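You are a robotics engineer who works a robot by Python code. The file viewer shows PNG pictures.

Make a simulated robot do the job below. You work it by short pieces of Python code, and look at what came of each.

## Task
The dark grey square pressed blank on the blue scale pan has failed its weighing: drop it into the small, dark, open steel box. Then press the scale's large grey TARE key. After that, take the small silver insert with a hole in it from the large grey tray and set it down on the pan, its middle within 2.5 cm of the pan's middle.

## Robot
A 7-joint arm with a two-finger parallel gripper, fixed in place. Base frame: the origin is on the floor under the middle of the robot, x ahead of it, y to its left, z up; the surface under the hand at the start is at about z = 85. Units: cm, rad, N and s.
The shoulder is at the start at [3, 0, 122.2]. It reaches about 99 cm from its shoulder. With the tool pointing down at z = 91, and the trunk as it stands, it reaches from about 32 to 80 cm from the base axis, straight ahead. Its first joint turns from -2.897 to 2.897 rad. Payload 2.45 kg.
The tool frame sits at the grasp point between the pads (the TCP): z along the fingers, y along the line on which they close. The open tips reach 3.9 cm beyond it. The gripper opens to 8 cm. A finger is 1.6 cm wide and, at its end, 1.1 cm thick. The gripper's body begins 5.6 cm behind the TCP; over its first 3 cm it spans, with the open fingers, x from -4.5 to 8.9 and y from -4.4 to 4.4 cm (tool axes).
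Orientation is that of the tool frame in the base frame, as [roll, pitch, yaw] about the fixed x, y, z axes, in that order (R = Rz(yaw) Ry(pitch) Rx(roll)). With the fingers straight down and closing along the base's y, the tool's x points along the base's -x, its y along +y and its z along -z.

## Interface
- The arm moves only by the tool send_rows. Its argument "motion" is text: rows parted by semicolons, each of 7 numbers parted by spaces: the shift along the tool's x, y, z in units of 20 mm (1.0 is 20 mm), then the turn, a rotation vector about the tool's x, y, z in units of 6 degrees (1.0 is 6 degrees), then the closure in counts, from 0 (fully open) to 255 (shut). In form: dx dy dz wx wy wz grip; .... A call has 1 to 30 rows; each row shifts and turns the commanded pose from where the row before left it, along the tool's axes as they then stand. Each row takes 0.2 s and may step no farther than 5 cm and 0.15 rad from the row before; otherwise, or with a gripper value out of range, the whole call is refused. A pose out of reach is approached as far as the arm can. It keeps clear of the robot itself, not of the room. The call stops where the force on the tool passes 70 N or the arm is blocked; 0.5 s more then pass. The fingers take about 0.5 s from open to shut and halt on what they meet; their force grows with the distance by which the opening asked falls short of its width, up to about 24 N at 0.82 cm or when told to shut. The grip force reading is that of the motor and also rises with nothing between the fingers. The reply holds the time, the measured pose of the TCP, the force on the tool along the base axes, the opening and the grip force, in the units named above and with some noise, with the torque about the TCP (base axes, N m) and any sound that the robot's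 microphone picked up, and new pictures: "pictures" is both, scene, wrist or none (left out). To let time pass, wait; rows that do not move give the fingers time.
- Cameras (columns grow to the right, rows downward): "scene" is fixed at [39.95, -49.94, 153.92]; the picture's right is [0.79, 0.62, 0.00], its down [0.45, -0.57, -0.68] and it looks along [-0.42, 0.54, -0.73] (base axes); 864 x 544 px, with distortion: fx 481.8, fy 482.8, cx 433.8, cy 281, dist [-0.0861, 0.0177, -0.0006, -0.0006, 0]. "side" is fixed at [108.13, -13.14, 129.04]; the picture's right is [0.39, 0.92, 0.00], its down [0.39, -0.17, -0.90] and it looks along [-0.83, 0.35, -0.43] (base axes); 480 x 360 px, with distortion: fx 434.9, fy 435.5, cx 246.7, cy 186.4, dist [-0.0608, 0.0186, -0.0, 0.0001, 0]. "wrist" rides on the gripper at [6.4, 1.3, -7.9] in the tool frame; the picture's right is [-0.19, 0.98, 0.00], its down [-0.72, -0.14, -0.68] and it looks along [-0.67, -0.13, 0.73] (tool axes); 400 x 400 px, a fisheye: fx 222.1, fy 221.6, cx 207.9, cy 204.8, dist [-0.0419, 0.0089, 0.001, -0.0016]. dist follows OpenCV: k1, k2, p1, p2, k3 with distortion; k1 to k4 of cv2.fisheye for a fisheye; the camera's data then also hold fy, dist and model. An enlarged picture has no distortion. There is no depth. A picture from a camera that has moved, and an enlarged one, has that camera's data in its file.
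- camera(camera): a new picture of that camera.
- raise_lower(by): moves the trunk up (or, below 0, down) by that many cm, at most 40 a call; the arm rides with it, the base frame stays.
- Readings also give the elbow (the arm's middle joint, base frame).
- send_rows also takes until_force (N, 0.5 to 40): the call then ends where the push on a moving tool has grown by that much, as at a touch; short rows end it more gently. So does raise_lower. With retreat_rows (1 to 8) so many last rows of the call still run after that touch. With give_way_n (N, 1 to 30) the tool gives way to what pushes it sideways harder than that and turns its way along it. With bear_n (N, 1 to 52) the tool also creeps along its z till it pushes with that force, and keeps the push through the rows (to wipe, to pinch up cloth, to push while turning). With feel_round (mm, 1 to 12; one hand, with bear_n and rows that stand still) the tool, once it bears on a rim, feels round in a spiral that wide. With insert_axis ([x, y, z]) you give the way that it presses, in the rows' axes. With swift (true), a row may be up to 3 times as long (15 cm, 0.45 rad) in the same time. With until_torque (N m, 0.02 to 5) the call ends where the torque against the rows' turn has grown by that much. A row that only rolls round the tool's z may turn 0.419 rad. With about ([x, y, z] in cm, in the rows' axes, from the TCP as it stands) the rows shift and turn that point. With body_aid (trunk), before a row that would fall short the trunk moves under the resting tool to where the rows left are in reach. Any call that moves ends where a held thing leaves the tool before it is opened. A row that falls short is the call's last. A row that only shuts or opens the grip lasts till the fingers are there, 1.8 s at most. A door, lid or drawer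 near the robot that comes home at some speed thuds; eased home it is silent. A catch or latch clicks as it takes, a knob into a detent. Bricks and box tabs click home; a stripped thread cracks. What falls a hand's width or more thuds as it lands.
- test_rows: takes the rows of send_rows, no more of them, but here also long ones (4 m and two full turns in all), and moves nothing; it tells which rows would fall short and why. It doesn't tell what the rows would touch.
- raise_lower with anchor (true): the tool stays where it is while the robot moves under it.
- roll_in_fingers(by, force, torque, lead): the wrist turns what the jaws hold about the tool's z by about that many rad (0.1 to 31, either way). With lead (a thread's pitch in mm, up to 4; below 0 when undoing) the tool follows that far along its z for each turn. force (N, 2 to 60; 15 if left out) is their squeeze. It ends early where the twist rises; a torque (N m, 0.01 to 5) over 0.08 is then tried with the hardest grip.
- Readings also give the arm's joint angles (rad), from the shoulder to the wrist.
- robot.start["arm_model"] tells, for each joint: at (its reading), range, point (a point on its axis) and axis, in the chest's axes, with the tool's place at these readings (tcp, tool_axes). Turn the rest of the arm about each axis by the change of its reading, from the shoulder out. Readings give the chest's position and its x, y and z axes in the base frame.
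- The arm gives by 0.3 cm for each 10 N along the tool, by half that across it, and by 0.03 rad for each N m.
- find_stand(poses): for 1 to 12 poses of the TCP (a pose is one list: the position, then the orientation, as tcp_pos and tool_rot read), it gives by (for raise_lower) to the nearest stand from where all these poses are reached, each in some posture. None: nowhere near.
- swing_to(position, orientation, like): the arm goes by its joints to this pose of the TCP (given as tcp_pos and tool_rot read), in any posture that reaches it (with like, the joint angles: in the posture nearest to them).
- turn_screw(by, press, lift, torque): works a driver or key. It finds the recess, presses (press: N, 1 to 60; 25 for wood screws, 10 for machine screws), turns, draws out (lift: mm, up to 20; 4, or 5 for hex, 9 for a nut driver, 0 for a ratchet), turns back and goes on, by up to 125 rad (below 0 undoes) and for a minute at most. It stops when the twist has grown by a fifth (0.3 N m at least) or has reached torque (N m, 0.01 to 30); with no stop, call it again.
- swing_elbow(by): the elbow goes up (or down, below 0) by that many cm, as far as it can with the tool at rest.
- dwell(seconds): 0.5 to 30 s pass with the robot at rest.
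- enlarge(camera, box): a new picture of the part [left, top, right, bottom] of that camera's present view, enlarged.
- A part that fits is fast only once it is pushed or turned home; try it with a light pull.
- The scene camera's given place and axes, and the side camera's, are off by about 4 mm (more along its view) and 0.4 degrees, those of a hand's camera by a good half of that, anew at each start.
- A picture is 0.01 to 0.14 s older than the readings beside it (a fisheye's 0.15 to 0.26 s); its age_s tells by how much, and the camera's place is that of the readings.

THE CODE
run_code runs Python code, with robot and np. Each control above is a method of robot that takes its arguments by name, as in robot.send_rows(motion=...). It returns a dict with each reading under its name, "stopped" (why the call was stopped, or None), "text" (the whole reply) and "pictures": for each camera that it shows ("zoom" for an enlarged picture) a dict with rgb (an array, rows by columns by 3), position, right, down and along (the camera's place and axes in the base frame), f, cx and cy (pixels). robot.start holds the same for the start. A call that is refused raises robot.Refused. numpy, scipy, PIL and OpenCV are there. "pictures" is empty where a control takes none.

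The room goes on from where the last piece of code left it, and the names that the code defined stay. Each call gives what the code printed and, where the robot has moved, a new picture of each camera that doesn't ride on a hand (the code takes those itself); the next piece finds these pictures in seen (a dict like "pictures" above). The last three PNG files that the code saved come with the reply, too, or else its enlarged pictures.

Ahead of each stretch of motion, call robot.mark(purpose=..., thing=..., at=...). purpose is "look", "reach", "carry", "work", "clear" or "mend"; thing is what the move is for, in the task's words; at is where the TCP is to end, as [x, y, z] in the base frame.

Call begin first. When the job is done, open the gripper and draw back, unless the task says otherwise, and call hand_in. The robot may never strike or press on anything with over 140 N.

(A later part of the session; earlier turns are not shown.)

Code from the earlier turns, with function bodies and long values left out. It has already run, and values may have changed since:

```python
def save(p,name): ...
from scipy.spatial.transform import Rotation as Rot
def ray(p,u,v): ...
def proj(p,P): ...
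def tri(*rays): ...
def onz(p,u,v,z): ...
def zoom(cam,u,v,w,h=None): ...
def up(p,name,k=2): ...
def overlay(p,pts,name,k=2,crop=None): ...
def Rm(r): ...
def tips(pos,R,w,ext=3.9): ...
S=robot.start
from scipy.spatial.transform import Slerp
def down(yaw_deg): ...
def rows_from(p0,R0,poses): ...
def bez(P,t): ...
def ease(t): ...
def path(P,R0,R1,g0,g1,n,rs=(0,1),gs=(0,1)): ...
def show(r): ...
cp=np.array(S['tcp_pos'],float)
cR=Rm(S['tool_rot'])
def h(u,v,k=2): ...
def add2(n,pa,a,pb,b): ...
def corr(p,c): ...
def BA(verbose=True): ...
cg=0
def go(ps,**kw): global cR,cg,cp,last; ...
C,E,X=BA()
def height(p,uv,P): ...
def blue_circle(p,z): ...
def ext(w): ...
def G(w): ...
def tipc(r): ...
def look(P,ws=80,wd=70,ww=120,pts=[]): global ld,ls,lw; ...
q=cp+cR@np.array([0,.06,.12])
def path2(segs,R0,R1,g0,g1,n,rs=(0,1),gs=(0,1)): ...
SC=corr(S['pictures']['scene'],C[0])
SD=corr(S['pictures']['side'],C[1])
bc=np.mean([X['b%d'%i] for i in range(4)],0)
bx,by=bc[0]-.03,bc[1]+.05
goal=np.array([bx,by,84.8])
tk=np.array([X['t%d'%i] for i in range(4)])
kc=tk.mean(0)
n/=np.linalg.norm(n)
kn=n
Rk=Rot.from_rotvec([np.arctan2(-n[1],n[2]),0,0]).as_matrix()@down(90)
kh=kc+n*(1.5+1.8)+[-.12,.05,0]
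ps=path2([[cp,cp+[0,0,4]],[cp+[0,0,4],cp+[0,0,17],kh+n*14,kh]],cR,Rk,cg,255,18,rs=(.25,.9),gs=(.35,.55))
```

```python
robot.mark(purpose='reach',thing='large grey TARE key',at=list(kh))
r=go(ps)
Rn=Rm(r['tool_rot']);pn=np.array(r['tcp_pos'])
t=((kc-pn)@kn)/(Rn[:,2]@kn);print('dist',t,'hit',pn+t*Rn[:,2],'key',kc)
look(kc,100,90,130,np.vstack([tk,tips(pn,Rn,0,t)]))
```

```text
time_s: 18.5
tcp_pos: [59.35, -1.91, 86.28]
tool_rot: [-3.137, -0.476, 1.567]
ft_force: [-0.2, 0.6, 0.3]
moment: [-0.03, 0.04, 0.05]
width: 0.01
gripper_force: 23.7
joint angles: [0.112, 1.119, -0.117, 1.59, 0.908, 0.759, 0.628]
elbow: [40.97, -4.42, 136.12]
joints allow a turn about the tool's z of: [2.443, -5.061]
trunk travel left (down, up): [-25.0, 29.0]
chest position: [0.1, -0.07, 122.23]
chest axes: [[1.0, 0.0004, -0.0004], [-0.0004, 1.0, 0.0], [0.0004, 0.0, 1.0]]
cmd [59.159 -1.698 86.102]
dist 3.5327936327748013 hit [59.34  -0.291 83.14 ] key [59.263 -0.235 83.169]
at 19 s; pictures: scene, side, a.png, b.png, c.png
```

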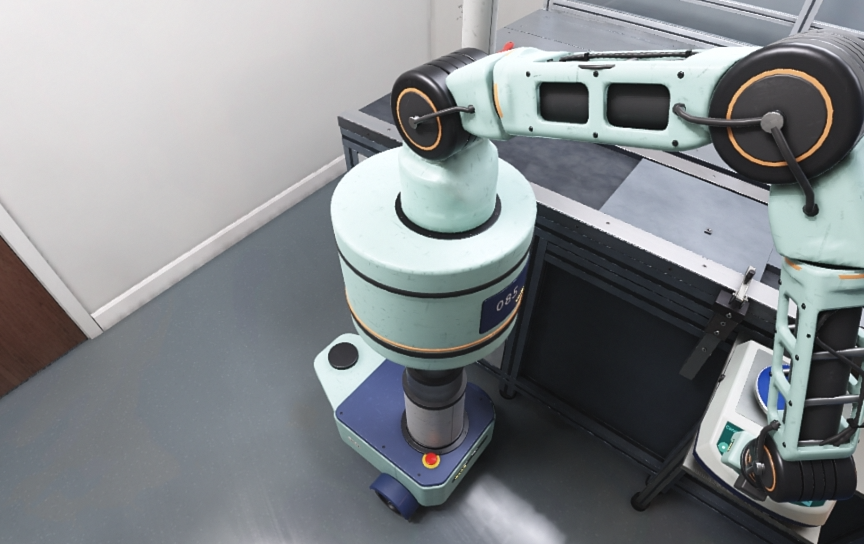

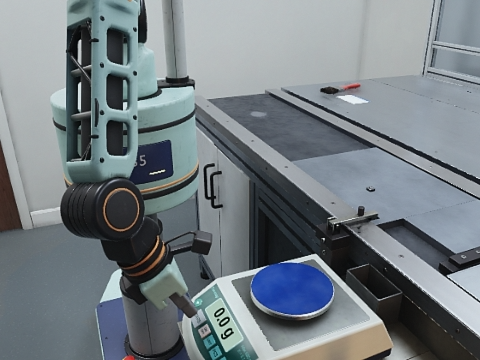

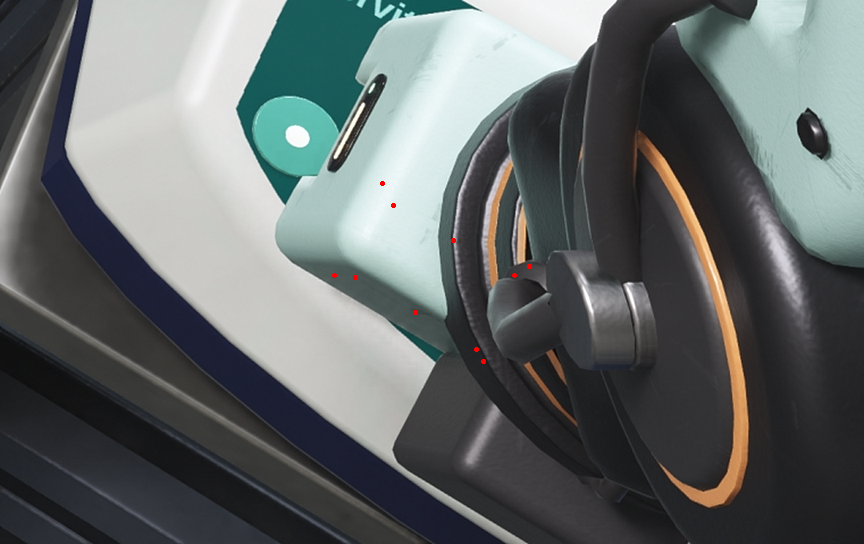

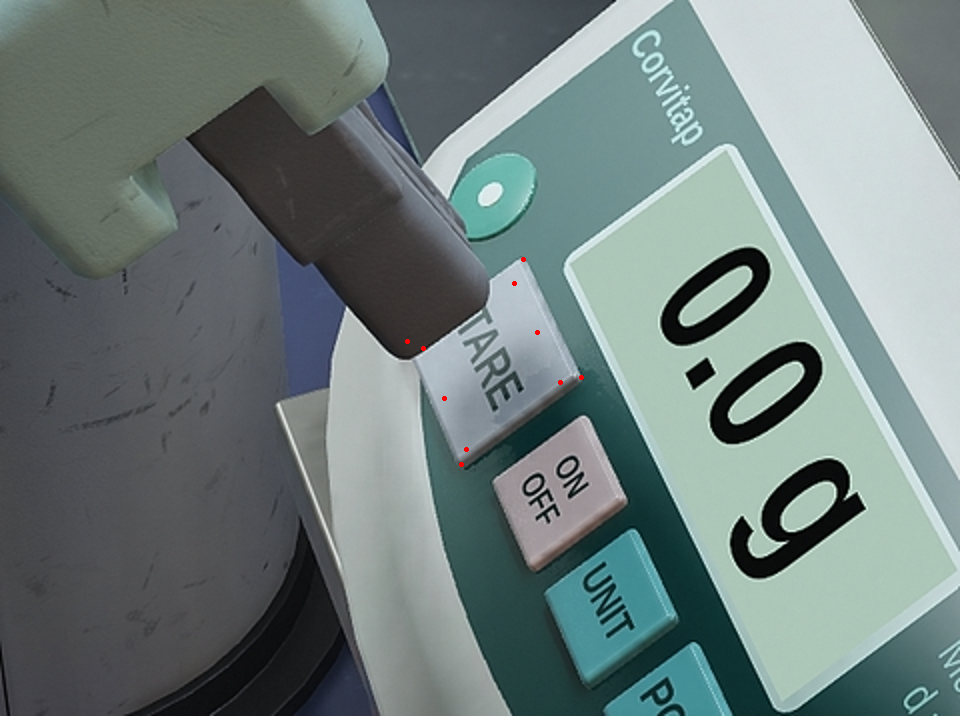

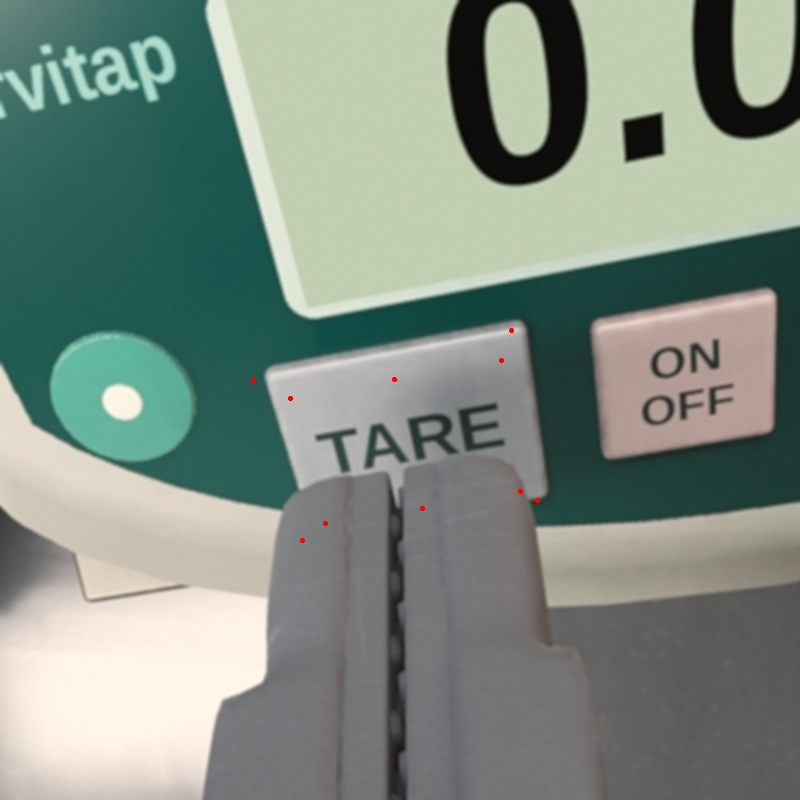

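```python
robot.mark(purpose='work',thing='large grey TARE key',at=list(kc+kn*1.3))
pre=last;cp_pre=cp.copy()
ds=[.5,1.0,1.4,1.7]+list(np.arange(1.82,2.8,.11))
r=go([(cp+cR@np.array([.05,0,d]),cR,255) for d in ds],until_force=5)
print('moved',(np.array(r['tcp_pos'])-pre['tcp_pos'])@cR)
look(kc,100,70,130,tk)
```

```text
time_s: 21.0
tcp_pos: [59.37, -0.95, 84.54]
tool_rot: [-3.137, -0.476, 1.567]
ft_force: [-1.7, -2.2, 2.0]
moment: [0.04, 0.0, 0.02]
width: 0.01
gripper_force: 20.0
joint angles: [0.106, 1.15, -0.101, 1.58, 0.92, 0.733, 0.621]
elbow: [41.28, -4.53, 135.04]
joints allow a turn about the tool's z of: [2.443, -5.061]
trunk travel left (down, up): [-25.1, 28.9]
chest position: [0.13, -0.08, 122.23]
chest axes: [[1.0, -0.0004, -0.0001], [0.0004, 1.0, 0.0001], [0.0001, -0.0001, 1.0]]
heard: click, click, click
stopped in row 10: the force on the tool changed by as much as was asked; the commanded pose now lies on the row's line, as far along as the tool got
cmd [59.159 -0.416 83.725]
moved [0.056 0.02  1.986]
at 21 s; pictures: scene, side, a.png, b.png, c.png
```

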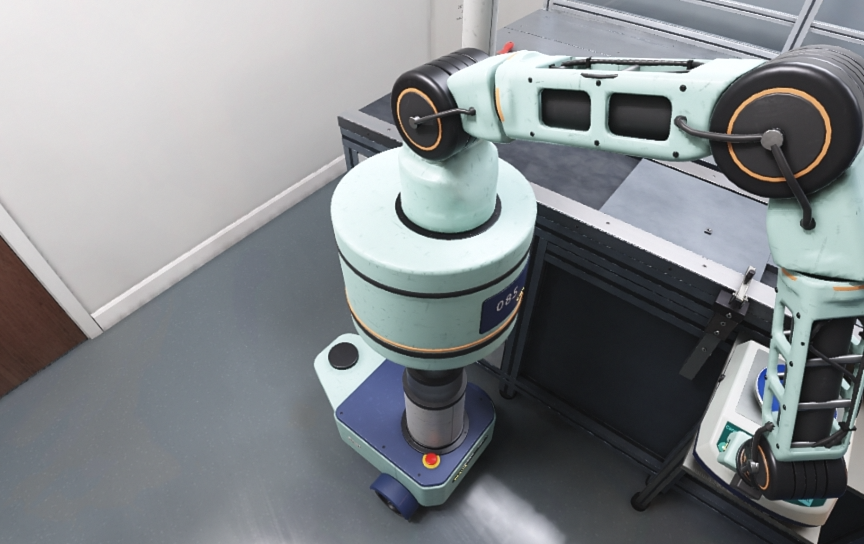

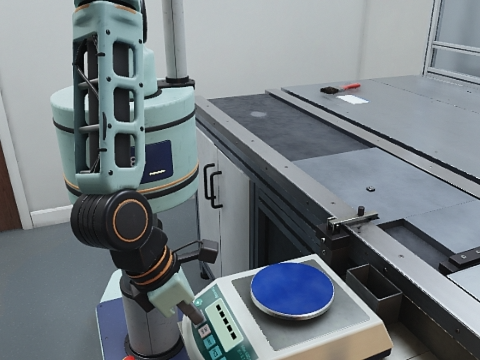

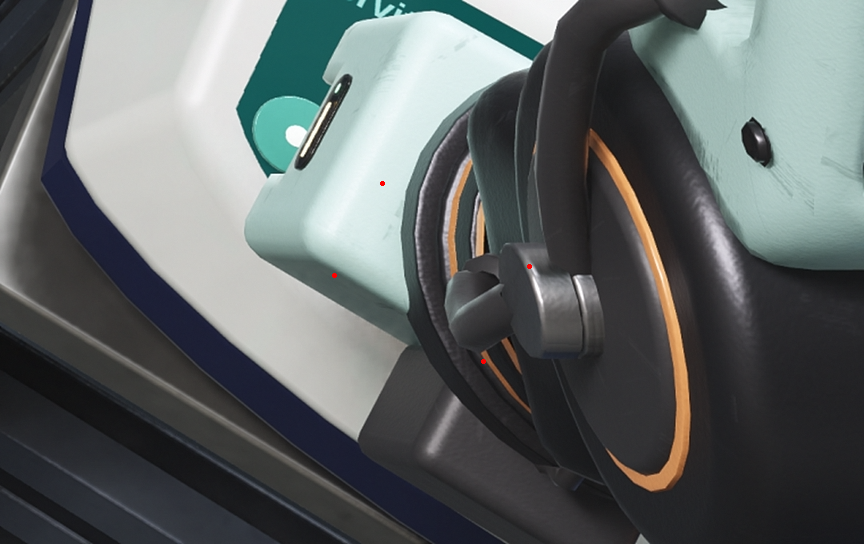

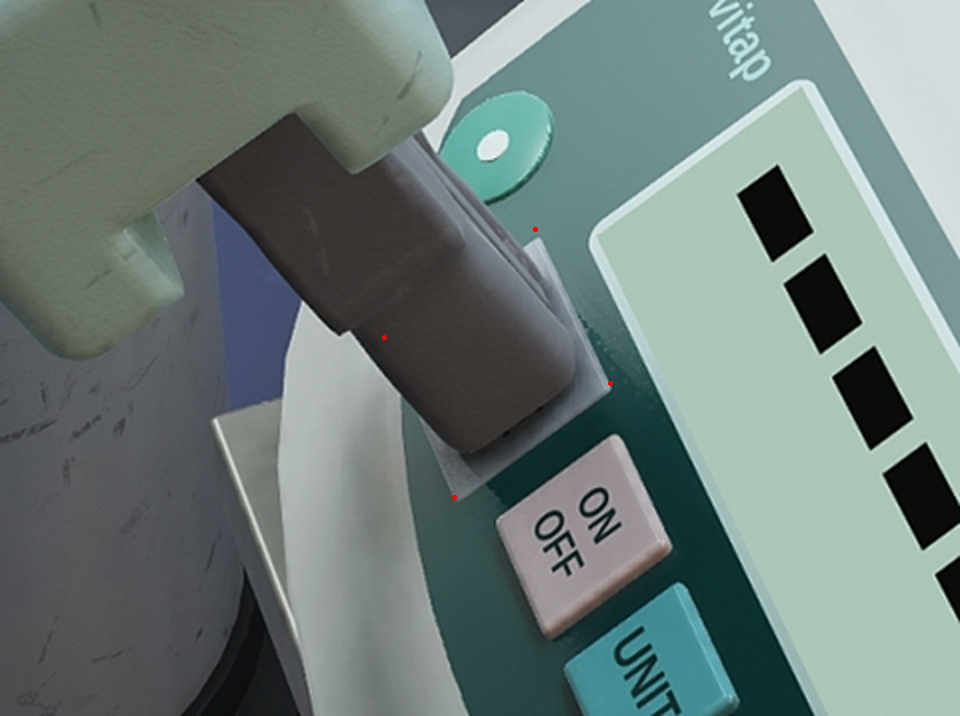

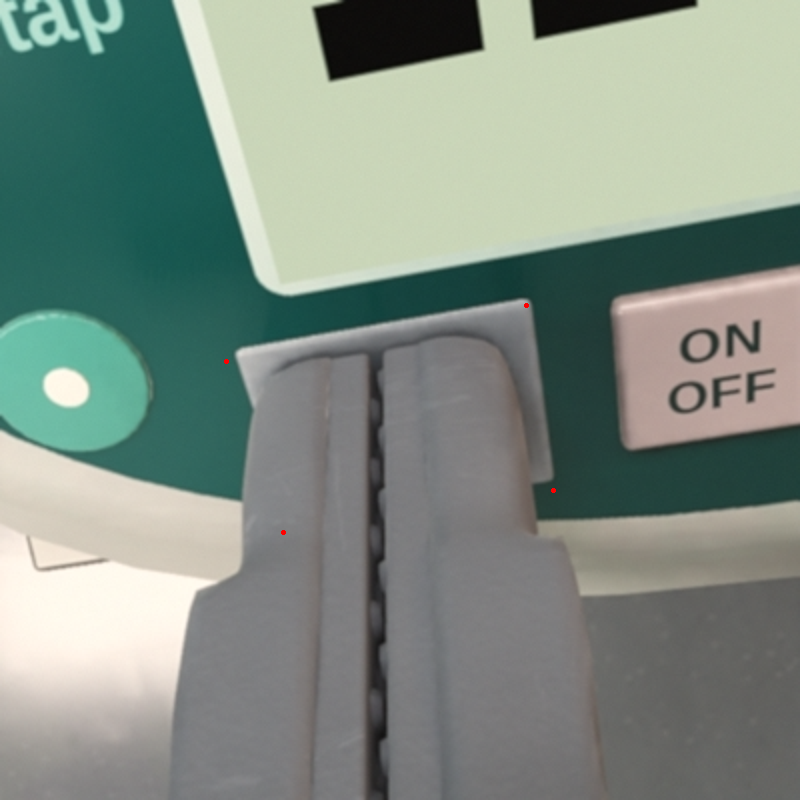

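```python
cp=cp_pre+cR@np.array([.05,0,1.8])
ins=X['ins'];ih=np.array([ins[0]-.04,ins[1]+.06,91.3])
a=cp+kn*2.5
ps=path2([[cp,a],[a,a+kn*16,[50,22,100],ih+[0,0,12],ih+[0,0,1]],[ih+[0,0,1],ih]],cR,down(90.5),255,G(2.15),23,rs=(.12,.75),gs=(.3,.5))
for p in ps:print(p[0],p[2])
print(robot.test_rows(motion=rows_from(cp,cR,ps))['text'])
robot.mark(purpose='reach',thing='small silver insert',at=[ins[0],ins[1],88.9])
r=go(ps)
look(ins+[0,0,.8],70,60,130,np.vstack([ins,tips(r['tcp_pos'],Rm(r['tool_rot']),r['width'],ext(r['width']))]))
```

```text
[59.165 -1.405 85.644] 255.0
[59.17  -2.18  87.167] 255.0
[59.071 -2.848 89.167] 255.0
[58.674 -2.771 91.592] 255.0
[57.883 -1.402 93.874] 255.0
[56.854  0.925 95.598] 255.0
[55.706  3.764 96.869] 253.51019021739128
[54.481  6.911 97.83 ] 238.61209239130434
[53.199 10.262 98.565] 223.71399456521738
[51.872 13.745 99.121] 208.81589673913044
[50.513 17.307 99.528] 193.91779891304347
[49.135 20.898 99.799] 186.46875
[47.752 24.471 99.941] 186.46875
[46.377 27.981 99.953] 186.46875
[45.027 31.383 99.825] 186.46875
[43.719 34.629 99.541] 186.46875
[42.473 37.668 99.07 ] 186.46875
[41.317 40.437 98.365] 186.46875
[40.293 42.839 97.354] 186.46875
[39.479 44.706 95.953] 186.46875
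[38.993 45.795 94.222] 186.46875
[38.846 46.116 92.559] 186.46875
[38.844 46.122 91.3  ] 186.46875
every row is in reach
time_s: 27.1
tcp_pos: [39.38, 45.99, 91.24]
tool_rot: [-3.14, 0.0, 1.577]
ft_force: [0.2, -0.2, 0.7]
moment: [0.03, 0.0, 0.01]
width: 2.2
gripper_force: 0.1
joint angles: [-1.204, 1.031, -0.433, 1.623, 0.654, 0.635, 1.984]
elbow: [17.61, 33.58, 139.83]
joints allow a turn about the tool's z of: [1.047, -6.283]
trunk travel left (down, up): [-25.1, 28.9]
chest position: [0.08, 0.1, 122.18]
chest axes: [[1.0, 0.0002, -0.0002], [-0.0002, 1.0, -0.0002], [0.0002, 0.0002, 1.0]]
cmd [38.844 46.122 91.3  ]
at 27 s; pictures: scene, side, a.png, b.png, c.png
```

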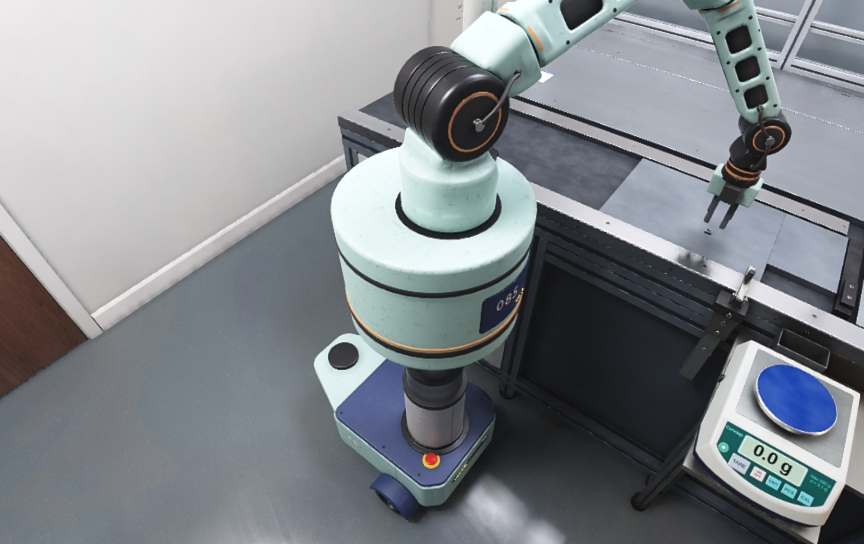

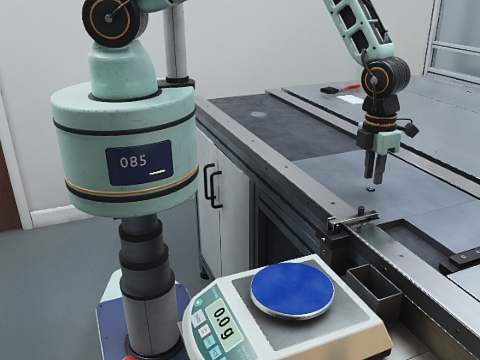

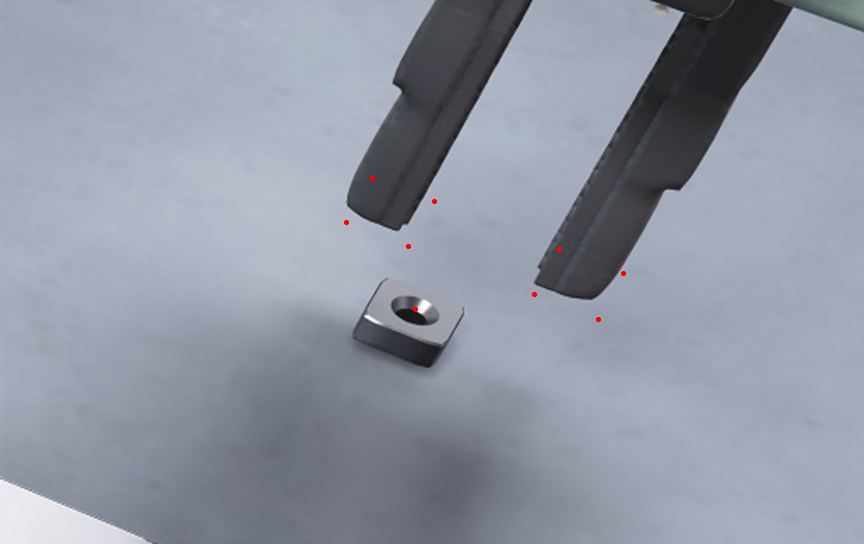

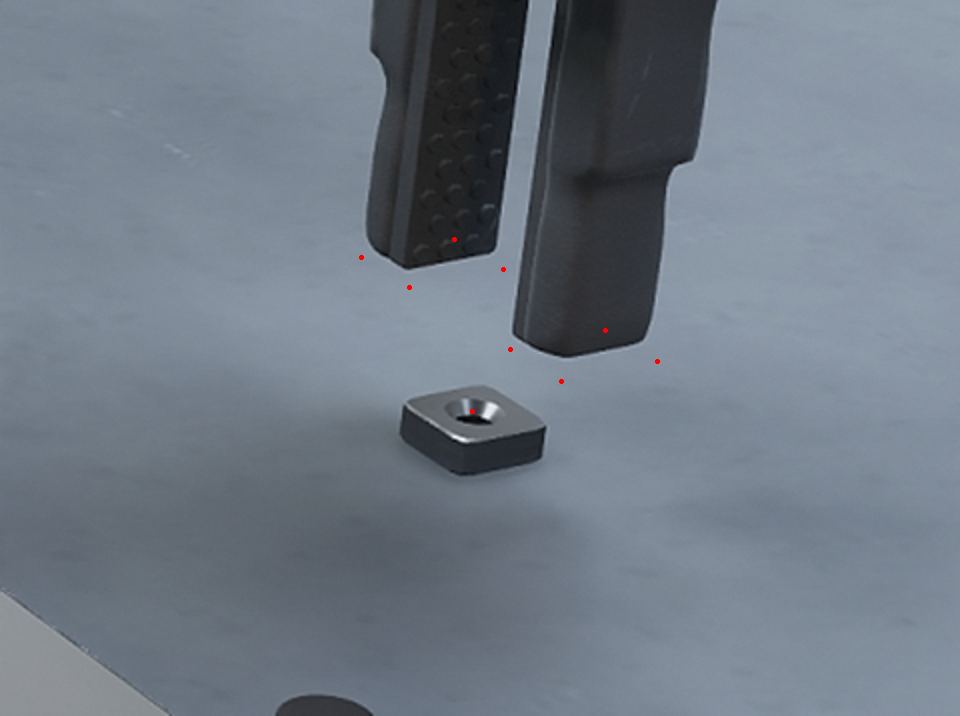

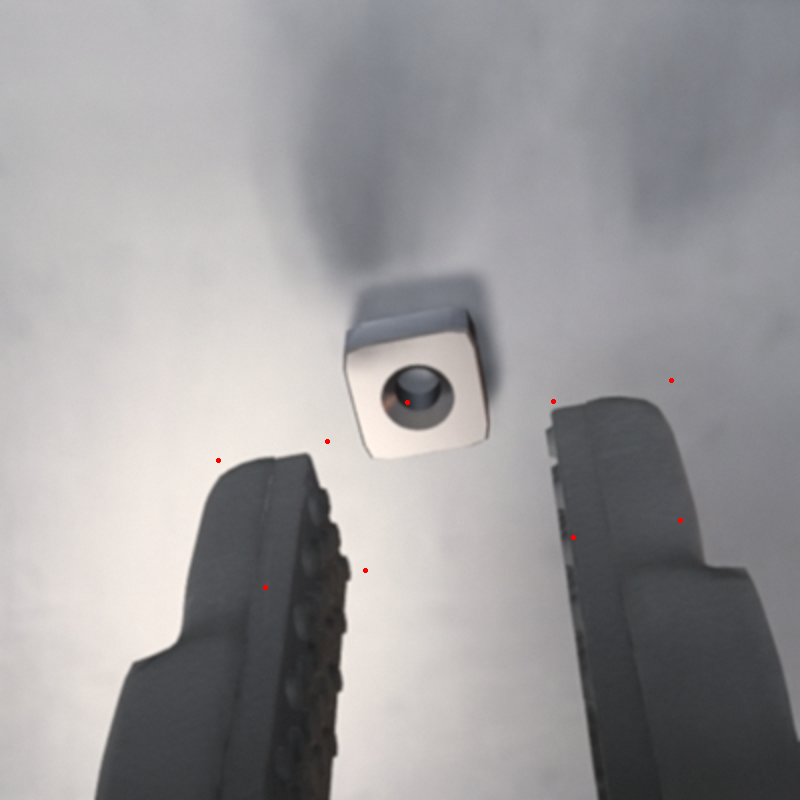

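```python
q=[tri(ray(corr(ls,C[0]),*a),ray(corr(ld,C[1]),*h(*b)))[0] for a,b in [((400,230),(408,268)),((535,284),(513,333))]]
print(q,np.mean(q,0)+Rm(last['tool_rot'])@[.77,0,0],ins)
print('wrist insert',onz(corr(lw,C[2]),*h(418,397),87.27), 'tips',onz(corr(lw,C[2]),*h(308,453),89.2),onz(corr(lw,C[2]),*h(553,409),89.2))
rr=[robot.camera(camera='wrist') for i in range(4)]
print([x.get('tcp_pos') for x in rr],[x['pictures']['wrist']['position'] for x in rr],lw['position'])
print(rr[0]['pictures']['wrist']['position']-Rm(last['tool_rot'])@np.array([6.35,1.27,-7.95]))
```

```text
[array([38.019, 45.314, 89.244]), array([40.391, 45.268, 89.255])] [39.2   46.061 89.25 ] [38.884 46.062 87.273]
wrist insert [39.017 46.102 87.27 ] tips [38.083 46.765 89.2  ] [40.455 46.791 89.2  ]
[None, None, None, None] [array([40.52, 52.38, 99.29]), array([40.52, 52.38, 99.29]), array([40.52, 52.38, 99.29]), array([40.52, 52.38, 99.29])] [40.52 52.38 99.29]
[39.277 46.022 91.342]
at 27 s; pictures: none, as the robot has not moved
```

```python
goal=cp+np.array([-.29,.02,-2.46])
robot.mark(purpose='reach',thing='small silver insert',at=[38.95,46.05,88.88])
r=go(path([cp,[goal[0],goal[1],cp[2]-.4],[goal[0],goal[1],cp[2]-1],goal],cR,cR,cg,cg,7),until_force=3)
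look(ins,70,60,110)
```

```text
time_s: 29.9
tcp_pos: [38.8, 46.04, 88.87]
tool_rot: [3.141, 0.0, 1.575]
ft_force: [-0.1, -1.1, -0.2]
moment: [0.01, -0.04, -0.02]
width: 2.2
gripper_force: 0.0
joint angles: [-1.199, 1.072, -0.41, 1.614, 0.672, 0.599, 1.977]
elbow: [17.89, 34.07, 138.52]
joints allow a turn about the tool's z of: [1.222, -6.283]
trunk travel left (down, up): [-25.1, 28.9]
chest position: [-0.16, 0.02, 122.22]
chest axes: [[1.0, -0.0017, 0.0002], [0.0017, 1.0, -0.0001], [-0.0002, 0.0001, 1.0]]
cmd [38.554 46.142 88.84 ]
at 30 s; pictures: scene, side, a.png, b.png, c.png
```

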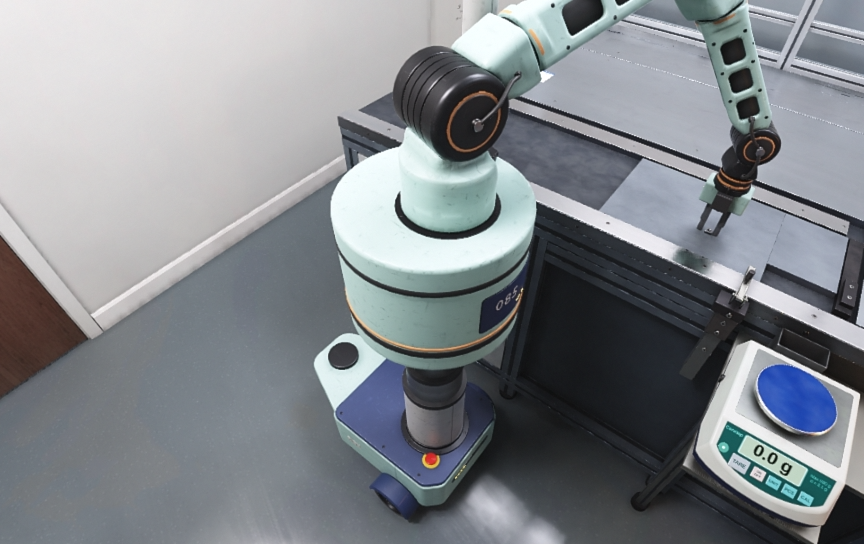

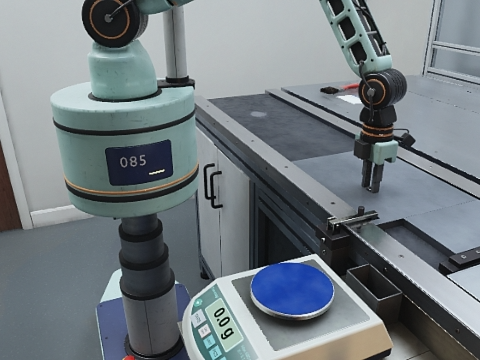

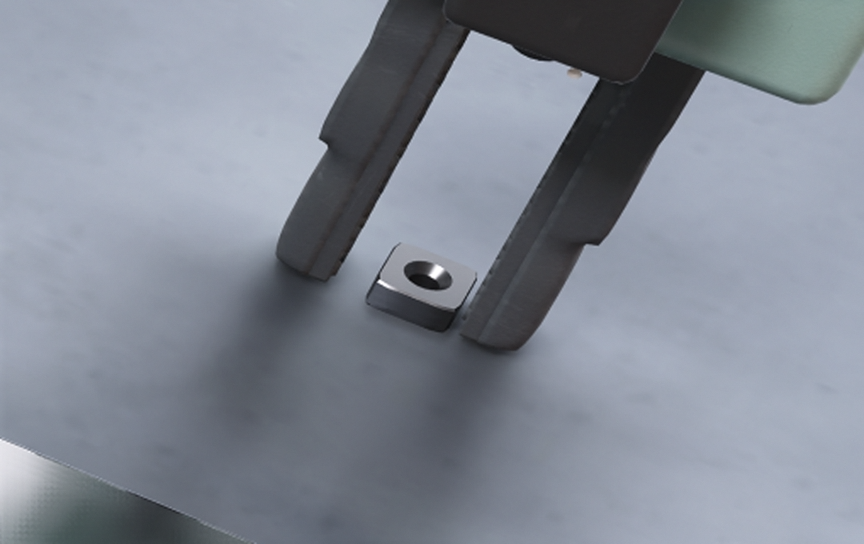

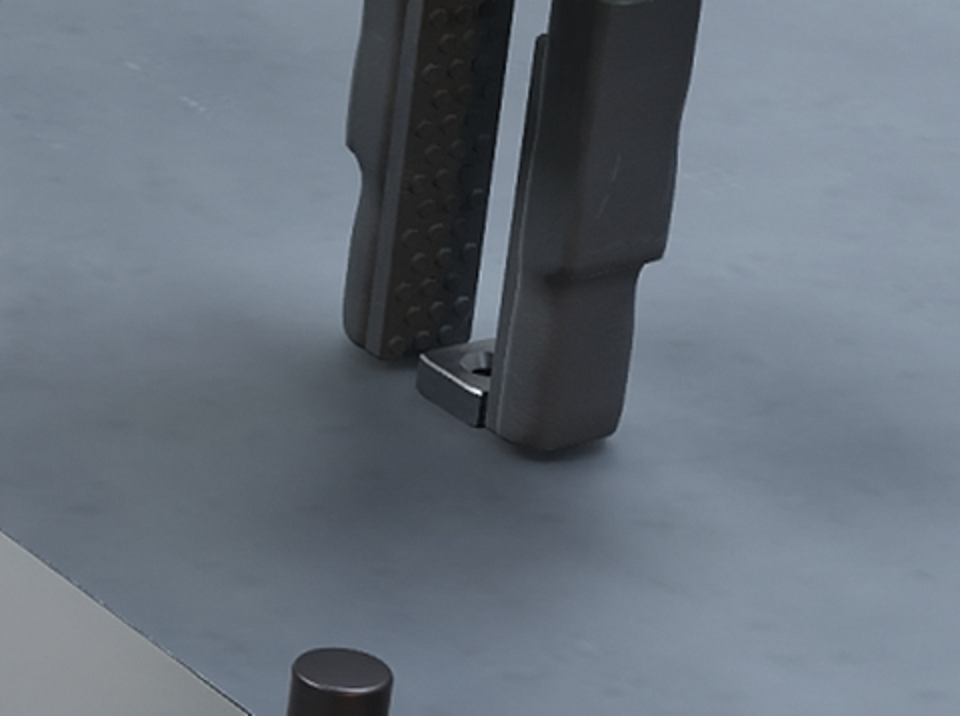

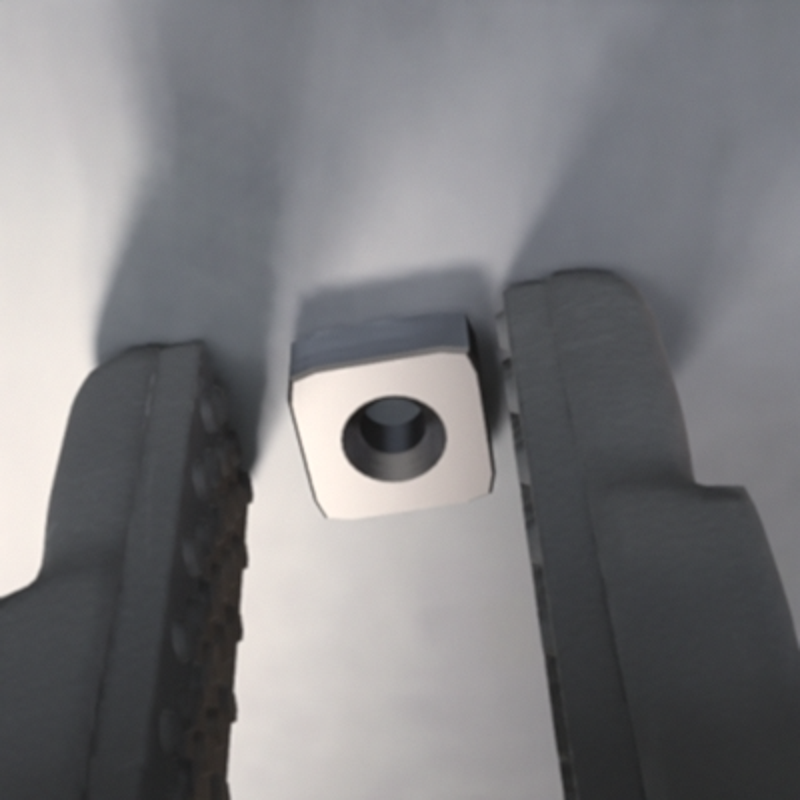

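```python
q=[tri(ray(corr(ls,C[0]),*a),ray(corr(ld,C[1]),*h(*b)))[0] for a,b in [((326,281),(384,360)),((461,335),(487,428))]];print(q,np.mean(q,0))
g=G(.8);q=cp+[.14,0,-.08]
r=go([(cp+[.14,0,-.04],cR,g),(q,cR,g),(q,cR,g)])
look(ins,70,60,110)
```

```text
[array([37.432, 45.413, 86.81 ]), array([39.858, 45.342, 86.845])] [38.645 45.378 86.828]
time_s: 31.4
tcp_pos: [38.88, 46.08, 88.82]
tool_rot: [-3.14, -0.002, 1.582]
ft_force: [0.1, -0.4, 0.2]
moment: [0.01, 0.02, -0.01]
width: 1.46
gripper_force: 14.3
joint angles: [-1.194, 1.073, -0.407, 1.611, 0.67, 0.6, 1.97]
elbow: [18.16, 34.25, 138.33]
joints allow a turn about the tool's z of: [1.222, -6.283]
trunk travel left (down, up): [-25.1, 28.9]
chest position: [0.05, 0.08, 122.28]
chest axes: [[1.0, -0.0001, -0.0002], [0.0001, 1.0, -0.0002], [0.0002, 0.0002, 1.0]]
cmd [38.694 46.142 88.76 ]
at 31 s; pictures: scene, side, a.png, b.png, c.png
```

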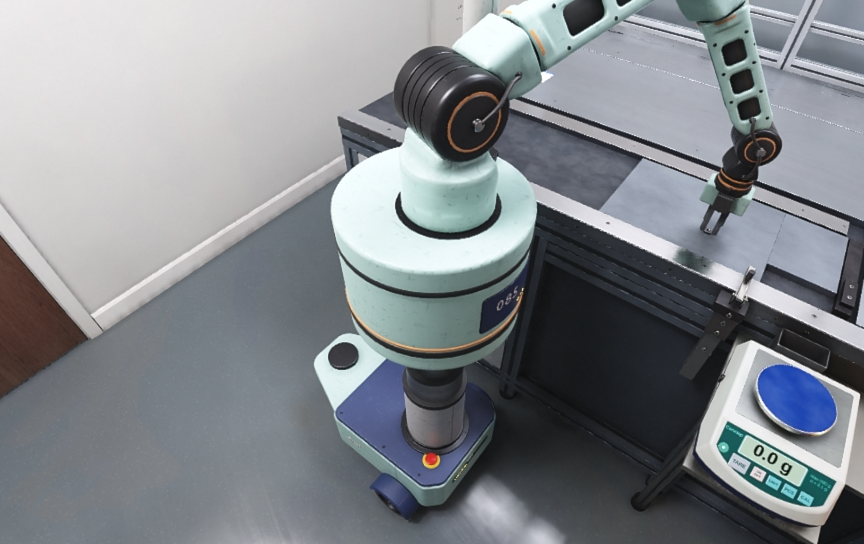

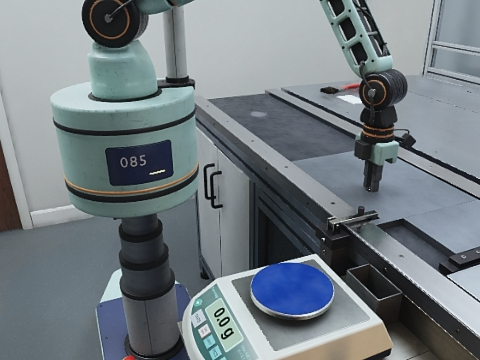

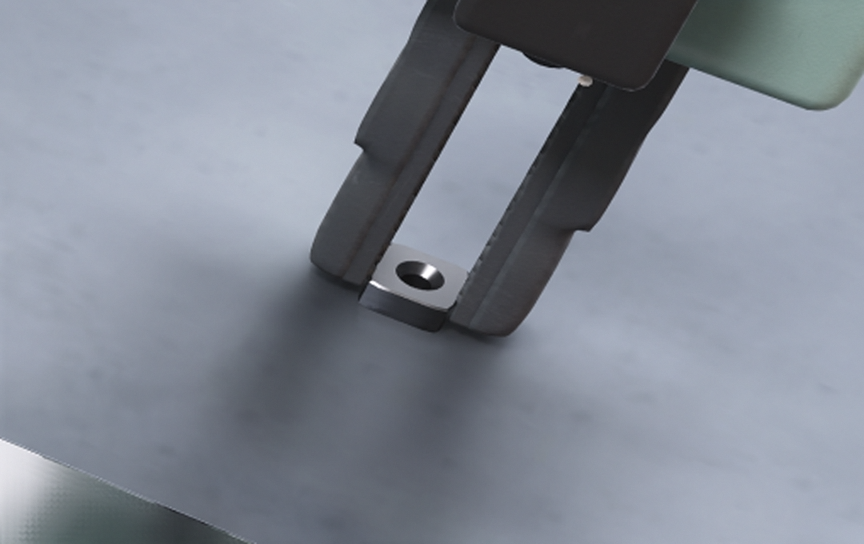

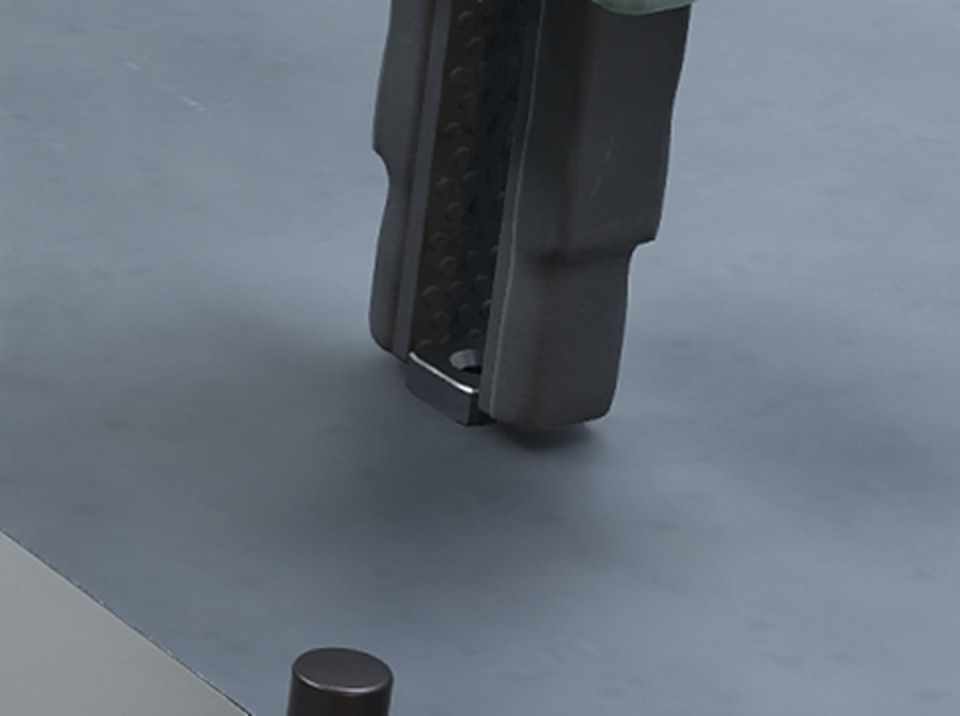

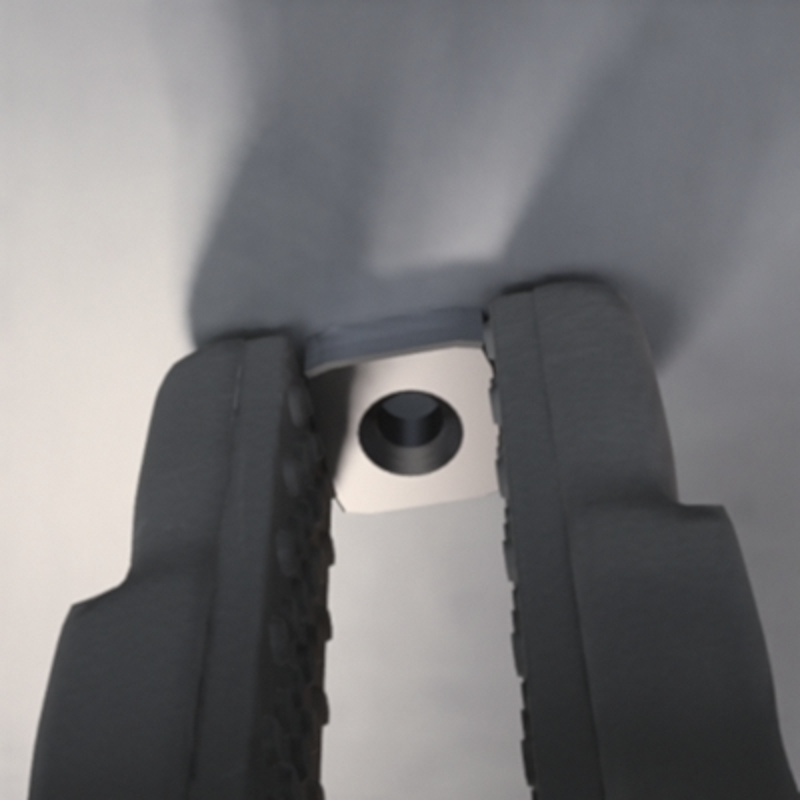

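```python
zs=zoom('scene',797,400,130);zd=zoom('side',292,289,110)
pa=blue_circle(corr(zs,C[0]),87.59);pb=blue_circle(corr(zd,C[1]),87.59);print(pa,pb)
pan=np.r_[(pa[:2]+pb[:2])/2,87.59]
ph=np.array([pan[0]-.13,pan[1]+.07,90.5])
a=cp+[0,0,1]
ps=path2([[cp,a],[a,a+[0,0,13],ph+[0,0,11],ph+[0,0,1]],[ph+[0,0,1],ph]],cR,cR,cg,cg,20)
for p in ps:print(p[0])
robot.mark(purpose='carry',thing='small silver insert',at=[pan[0],pan[1],89.7])
r=go(ps)
look(pan+[0,0,.7],80,70,110,[pan])
```

```text
[62.734 13.515  6.111] [62.787 13.537  6.092]
[38.695 46.14  89.86 ]
[38.826 45.962 91.373]
[39.309 45.306 93.103]
[40.213 44.077 94.758]
[41.469 42.368 96.161]
[42.982 40.311 97.277]
[44.676 38.008 98.122]
[46.493 35.537 98.72 ]
[48.39  32.958 99.091]
[50.326 30.325 99.248]
[52.264 27.69  99.202]
[54.168 25.102 98.958]
[56.002 22.608 98.517]
[57.727 20.263 97.875]
[59.299 18.125 97.021]
[60.665 16.269 95.94 ]
[61.743 14.803 94.612]
[62.418 13.884 93.08 ]
[62.629 13.597 91.6  ]
[62.63  13.596 90.5  ]
time_s: 35.9
tcp_pos: [62.66, 13.54, 90.6]
tool_rot: [-3.14, -0.002, 1.582]
ft_force: [0.8, -1.1, -0.7]
moment: [0.01, -0.02, 0.02]
width: 1.46
gripper_force: 14.8
joint angles: [-0.487, 1.08, -0.401, 1.511, 0.588, 0.674, 1.367]
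elbow: [36.81, 16.04, 138.3]
joints allow a turn about the tool's z of: [1.92, -5.411]
trunk travel left (down, up): [-25.1, 28.9]
chest position: [0.05, 0.07, 122.28]
chest axes: [[1.0, -0.0001, -0.0003], [0.0001, 1.0, -0.0001], [0.0003, 0.0001, 1.0]]
cmd [62.63  13.596 90.5  ]
at 36 s; pictures: scene, side, a.png, b.png, c.png
```

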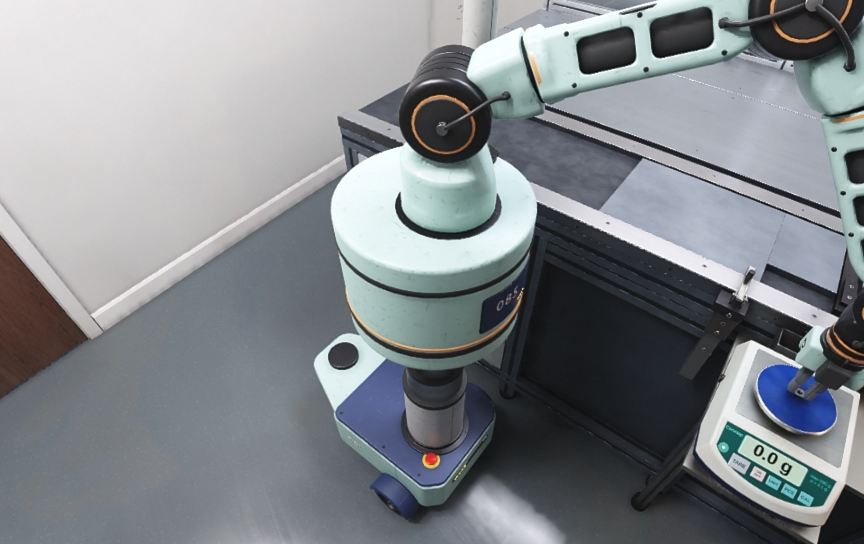

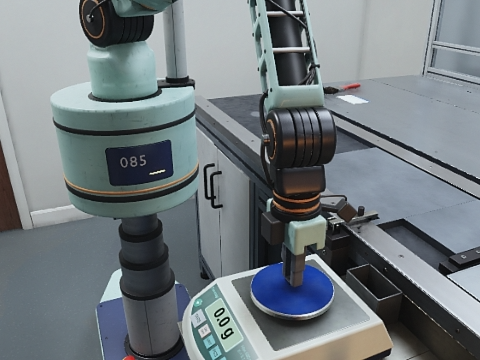

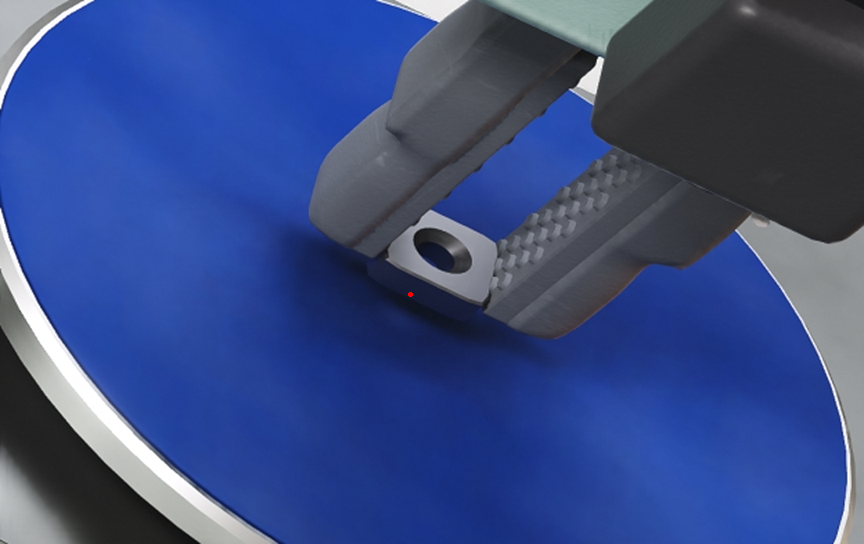

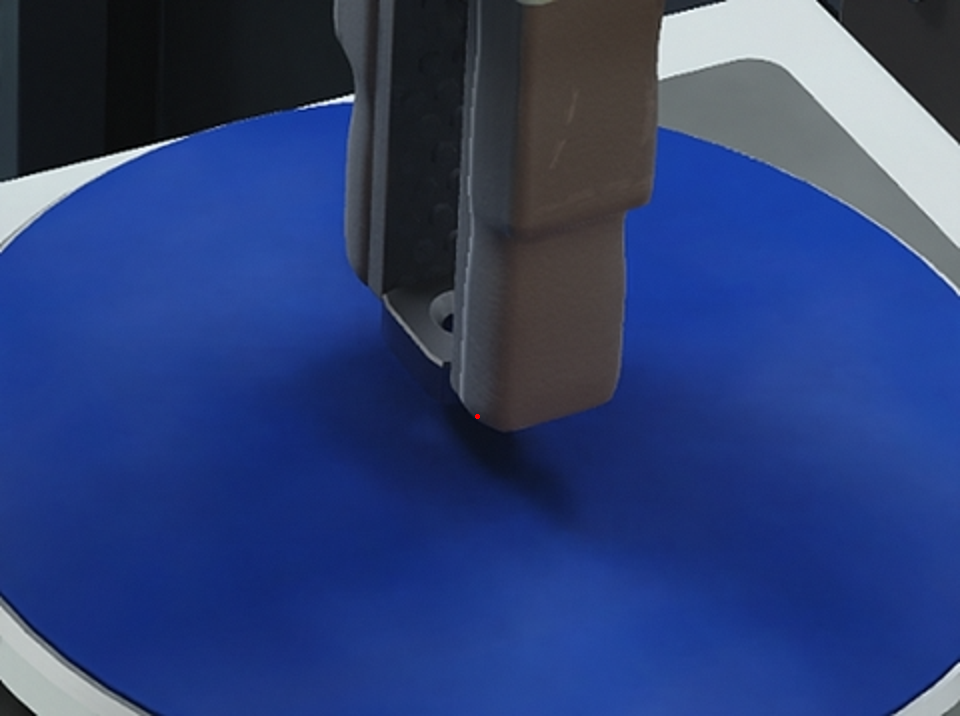

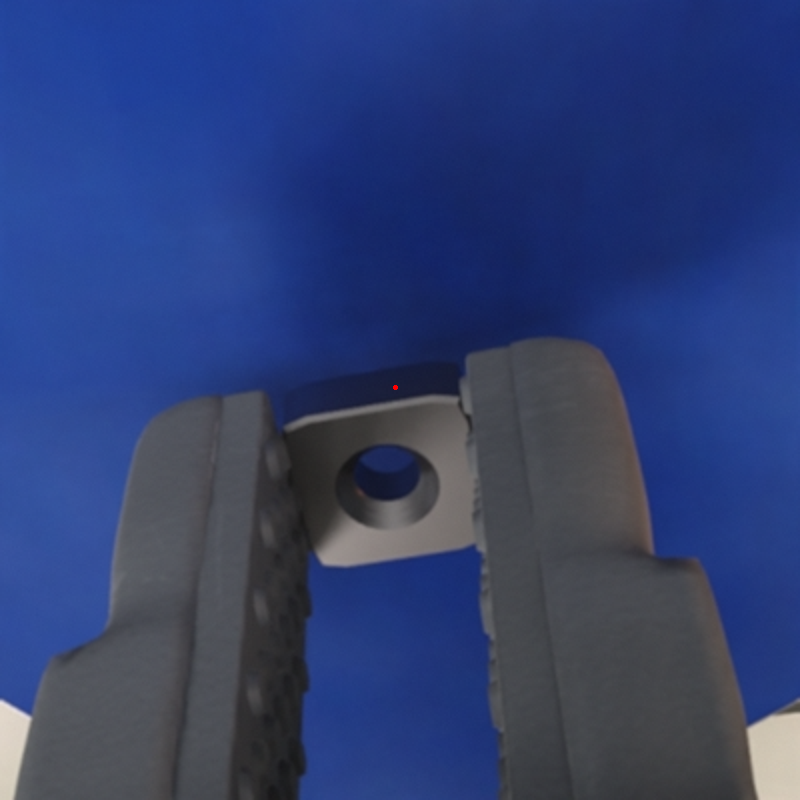

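```python
q=[tri(ray(corr(ls,C[0]),*a),ray(corr(ld,C[1]),*h(*b)))[0] for a,b in [((386,258),(385,296)),((485,305),(441,366))]];print(q)
gap=np.mean(q,0)[2]-.5-87.59;print('gap',gap)
assert .6<gap<1.1
c0=cp.copy()
r=go([(c0-[0,0,gap*f],cR,cg) for f in(.3,.55,.75,.88,.96,1.0)],until_force=2)
look(pan+[0,0,.3],80,70,110)
```

```text
[array([61.878, 12.777, 88.852]), array([63.269, 12.749, 88.905])]
gap 0.7884361906056085
time_s: 37.6
tcp_pos: [62.75, 13.52, 89.83]
tool_rot: [-3.14, -0.002, 1.582]
ft_force: [-0.5, -1.0, 1.6]
moment: [0.0, 0.03, -0.01]
width: 1.46
gripper_force: 14.2
joint angles: [-0.483, 1.094, -0.396, 1.504, 0.592, 0.667, 1.365]
elbow: [37.03, 16.25, 138.1]
joints allow a turn about the tool's z of: [1.92, -5.585]
trunk travel left (down, up): [-25.1, 28.9]
chest position: [0.05, 0.07, 122.28]
chest axes: [[1.0, -0.0001, -0.0003], [0.0001, 1.0, -0.0001], [0.0003, 0.0001, 1.0]]
stopped in row 6: the force on the tool changed by as much as was asked; the commanded pose now lies on the row's line, as far along as the tool got
cmd [62.63  13.596 89.712]
at 38 s; pictures: scene, side, a.png, b.png, c.png
```

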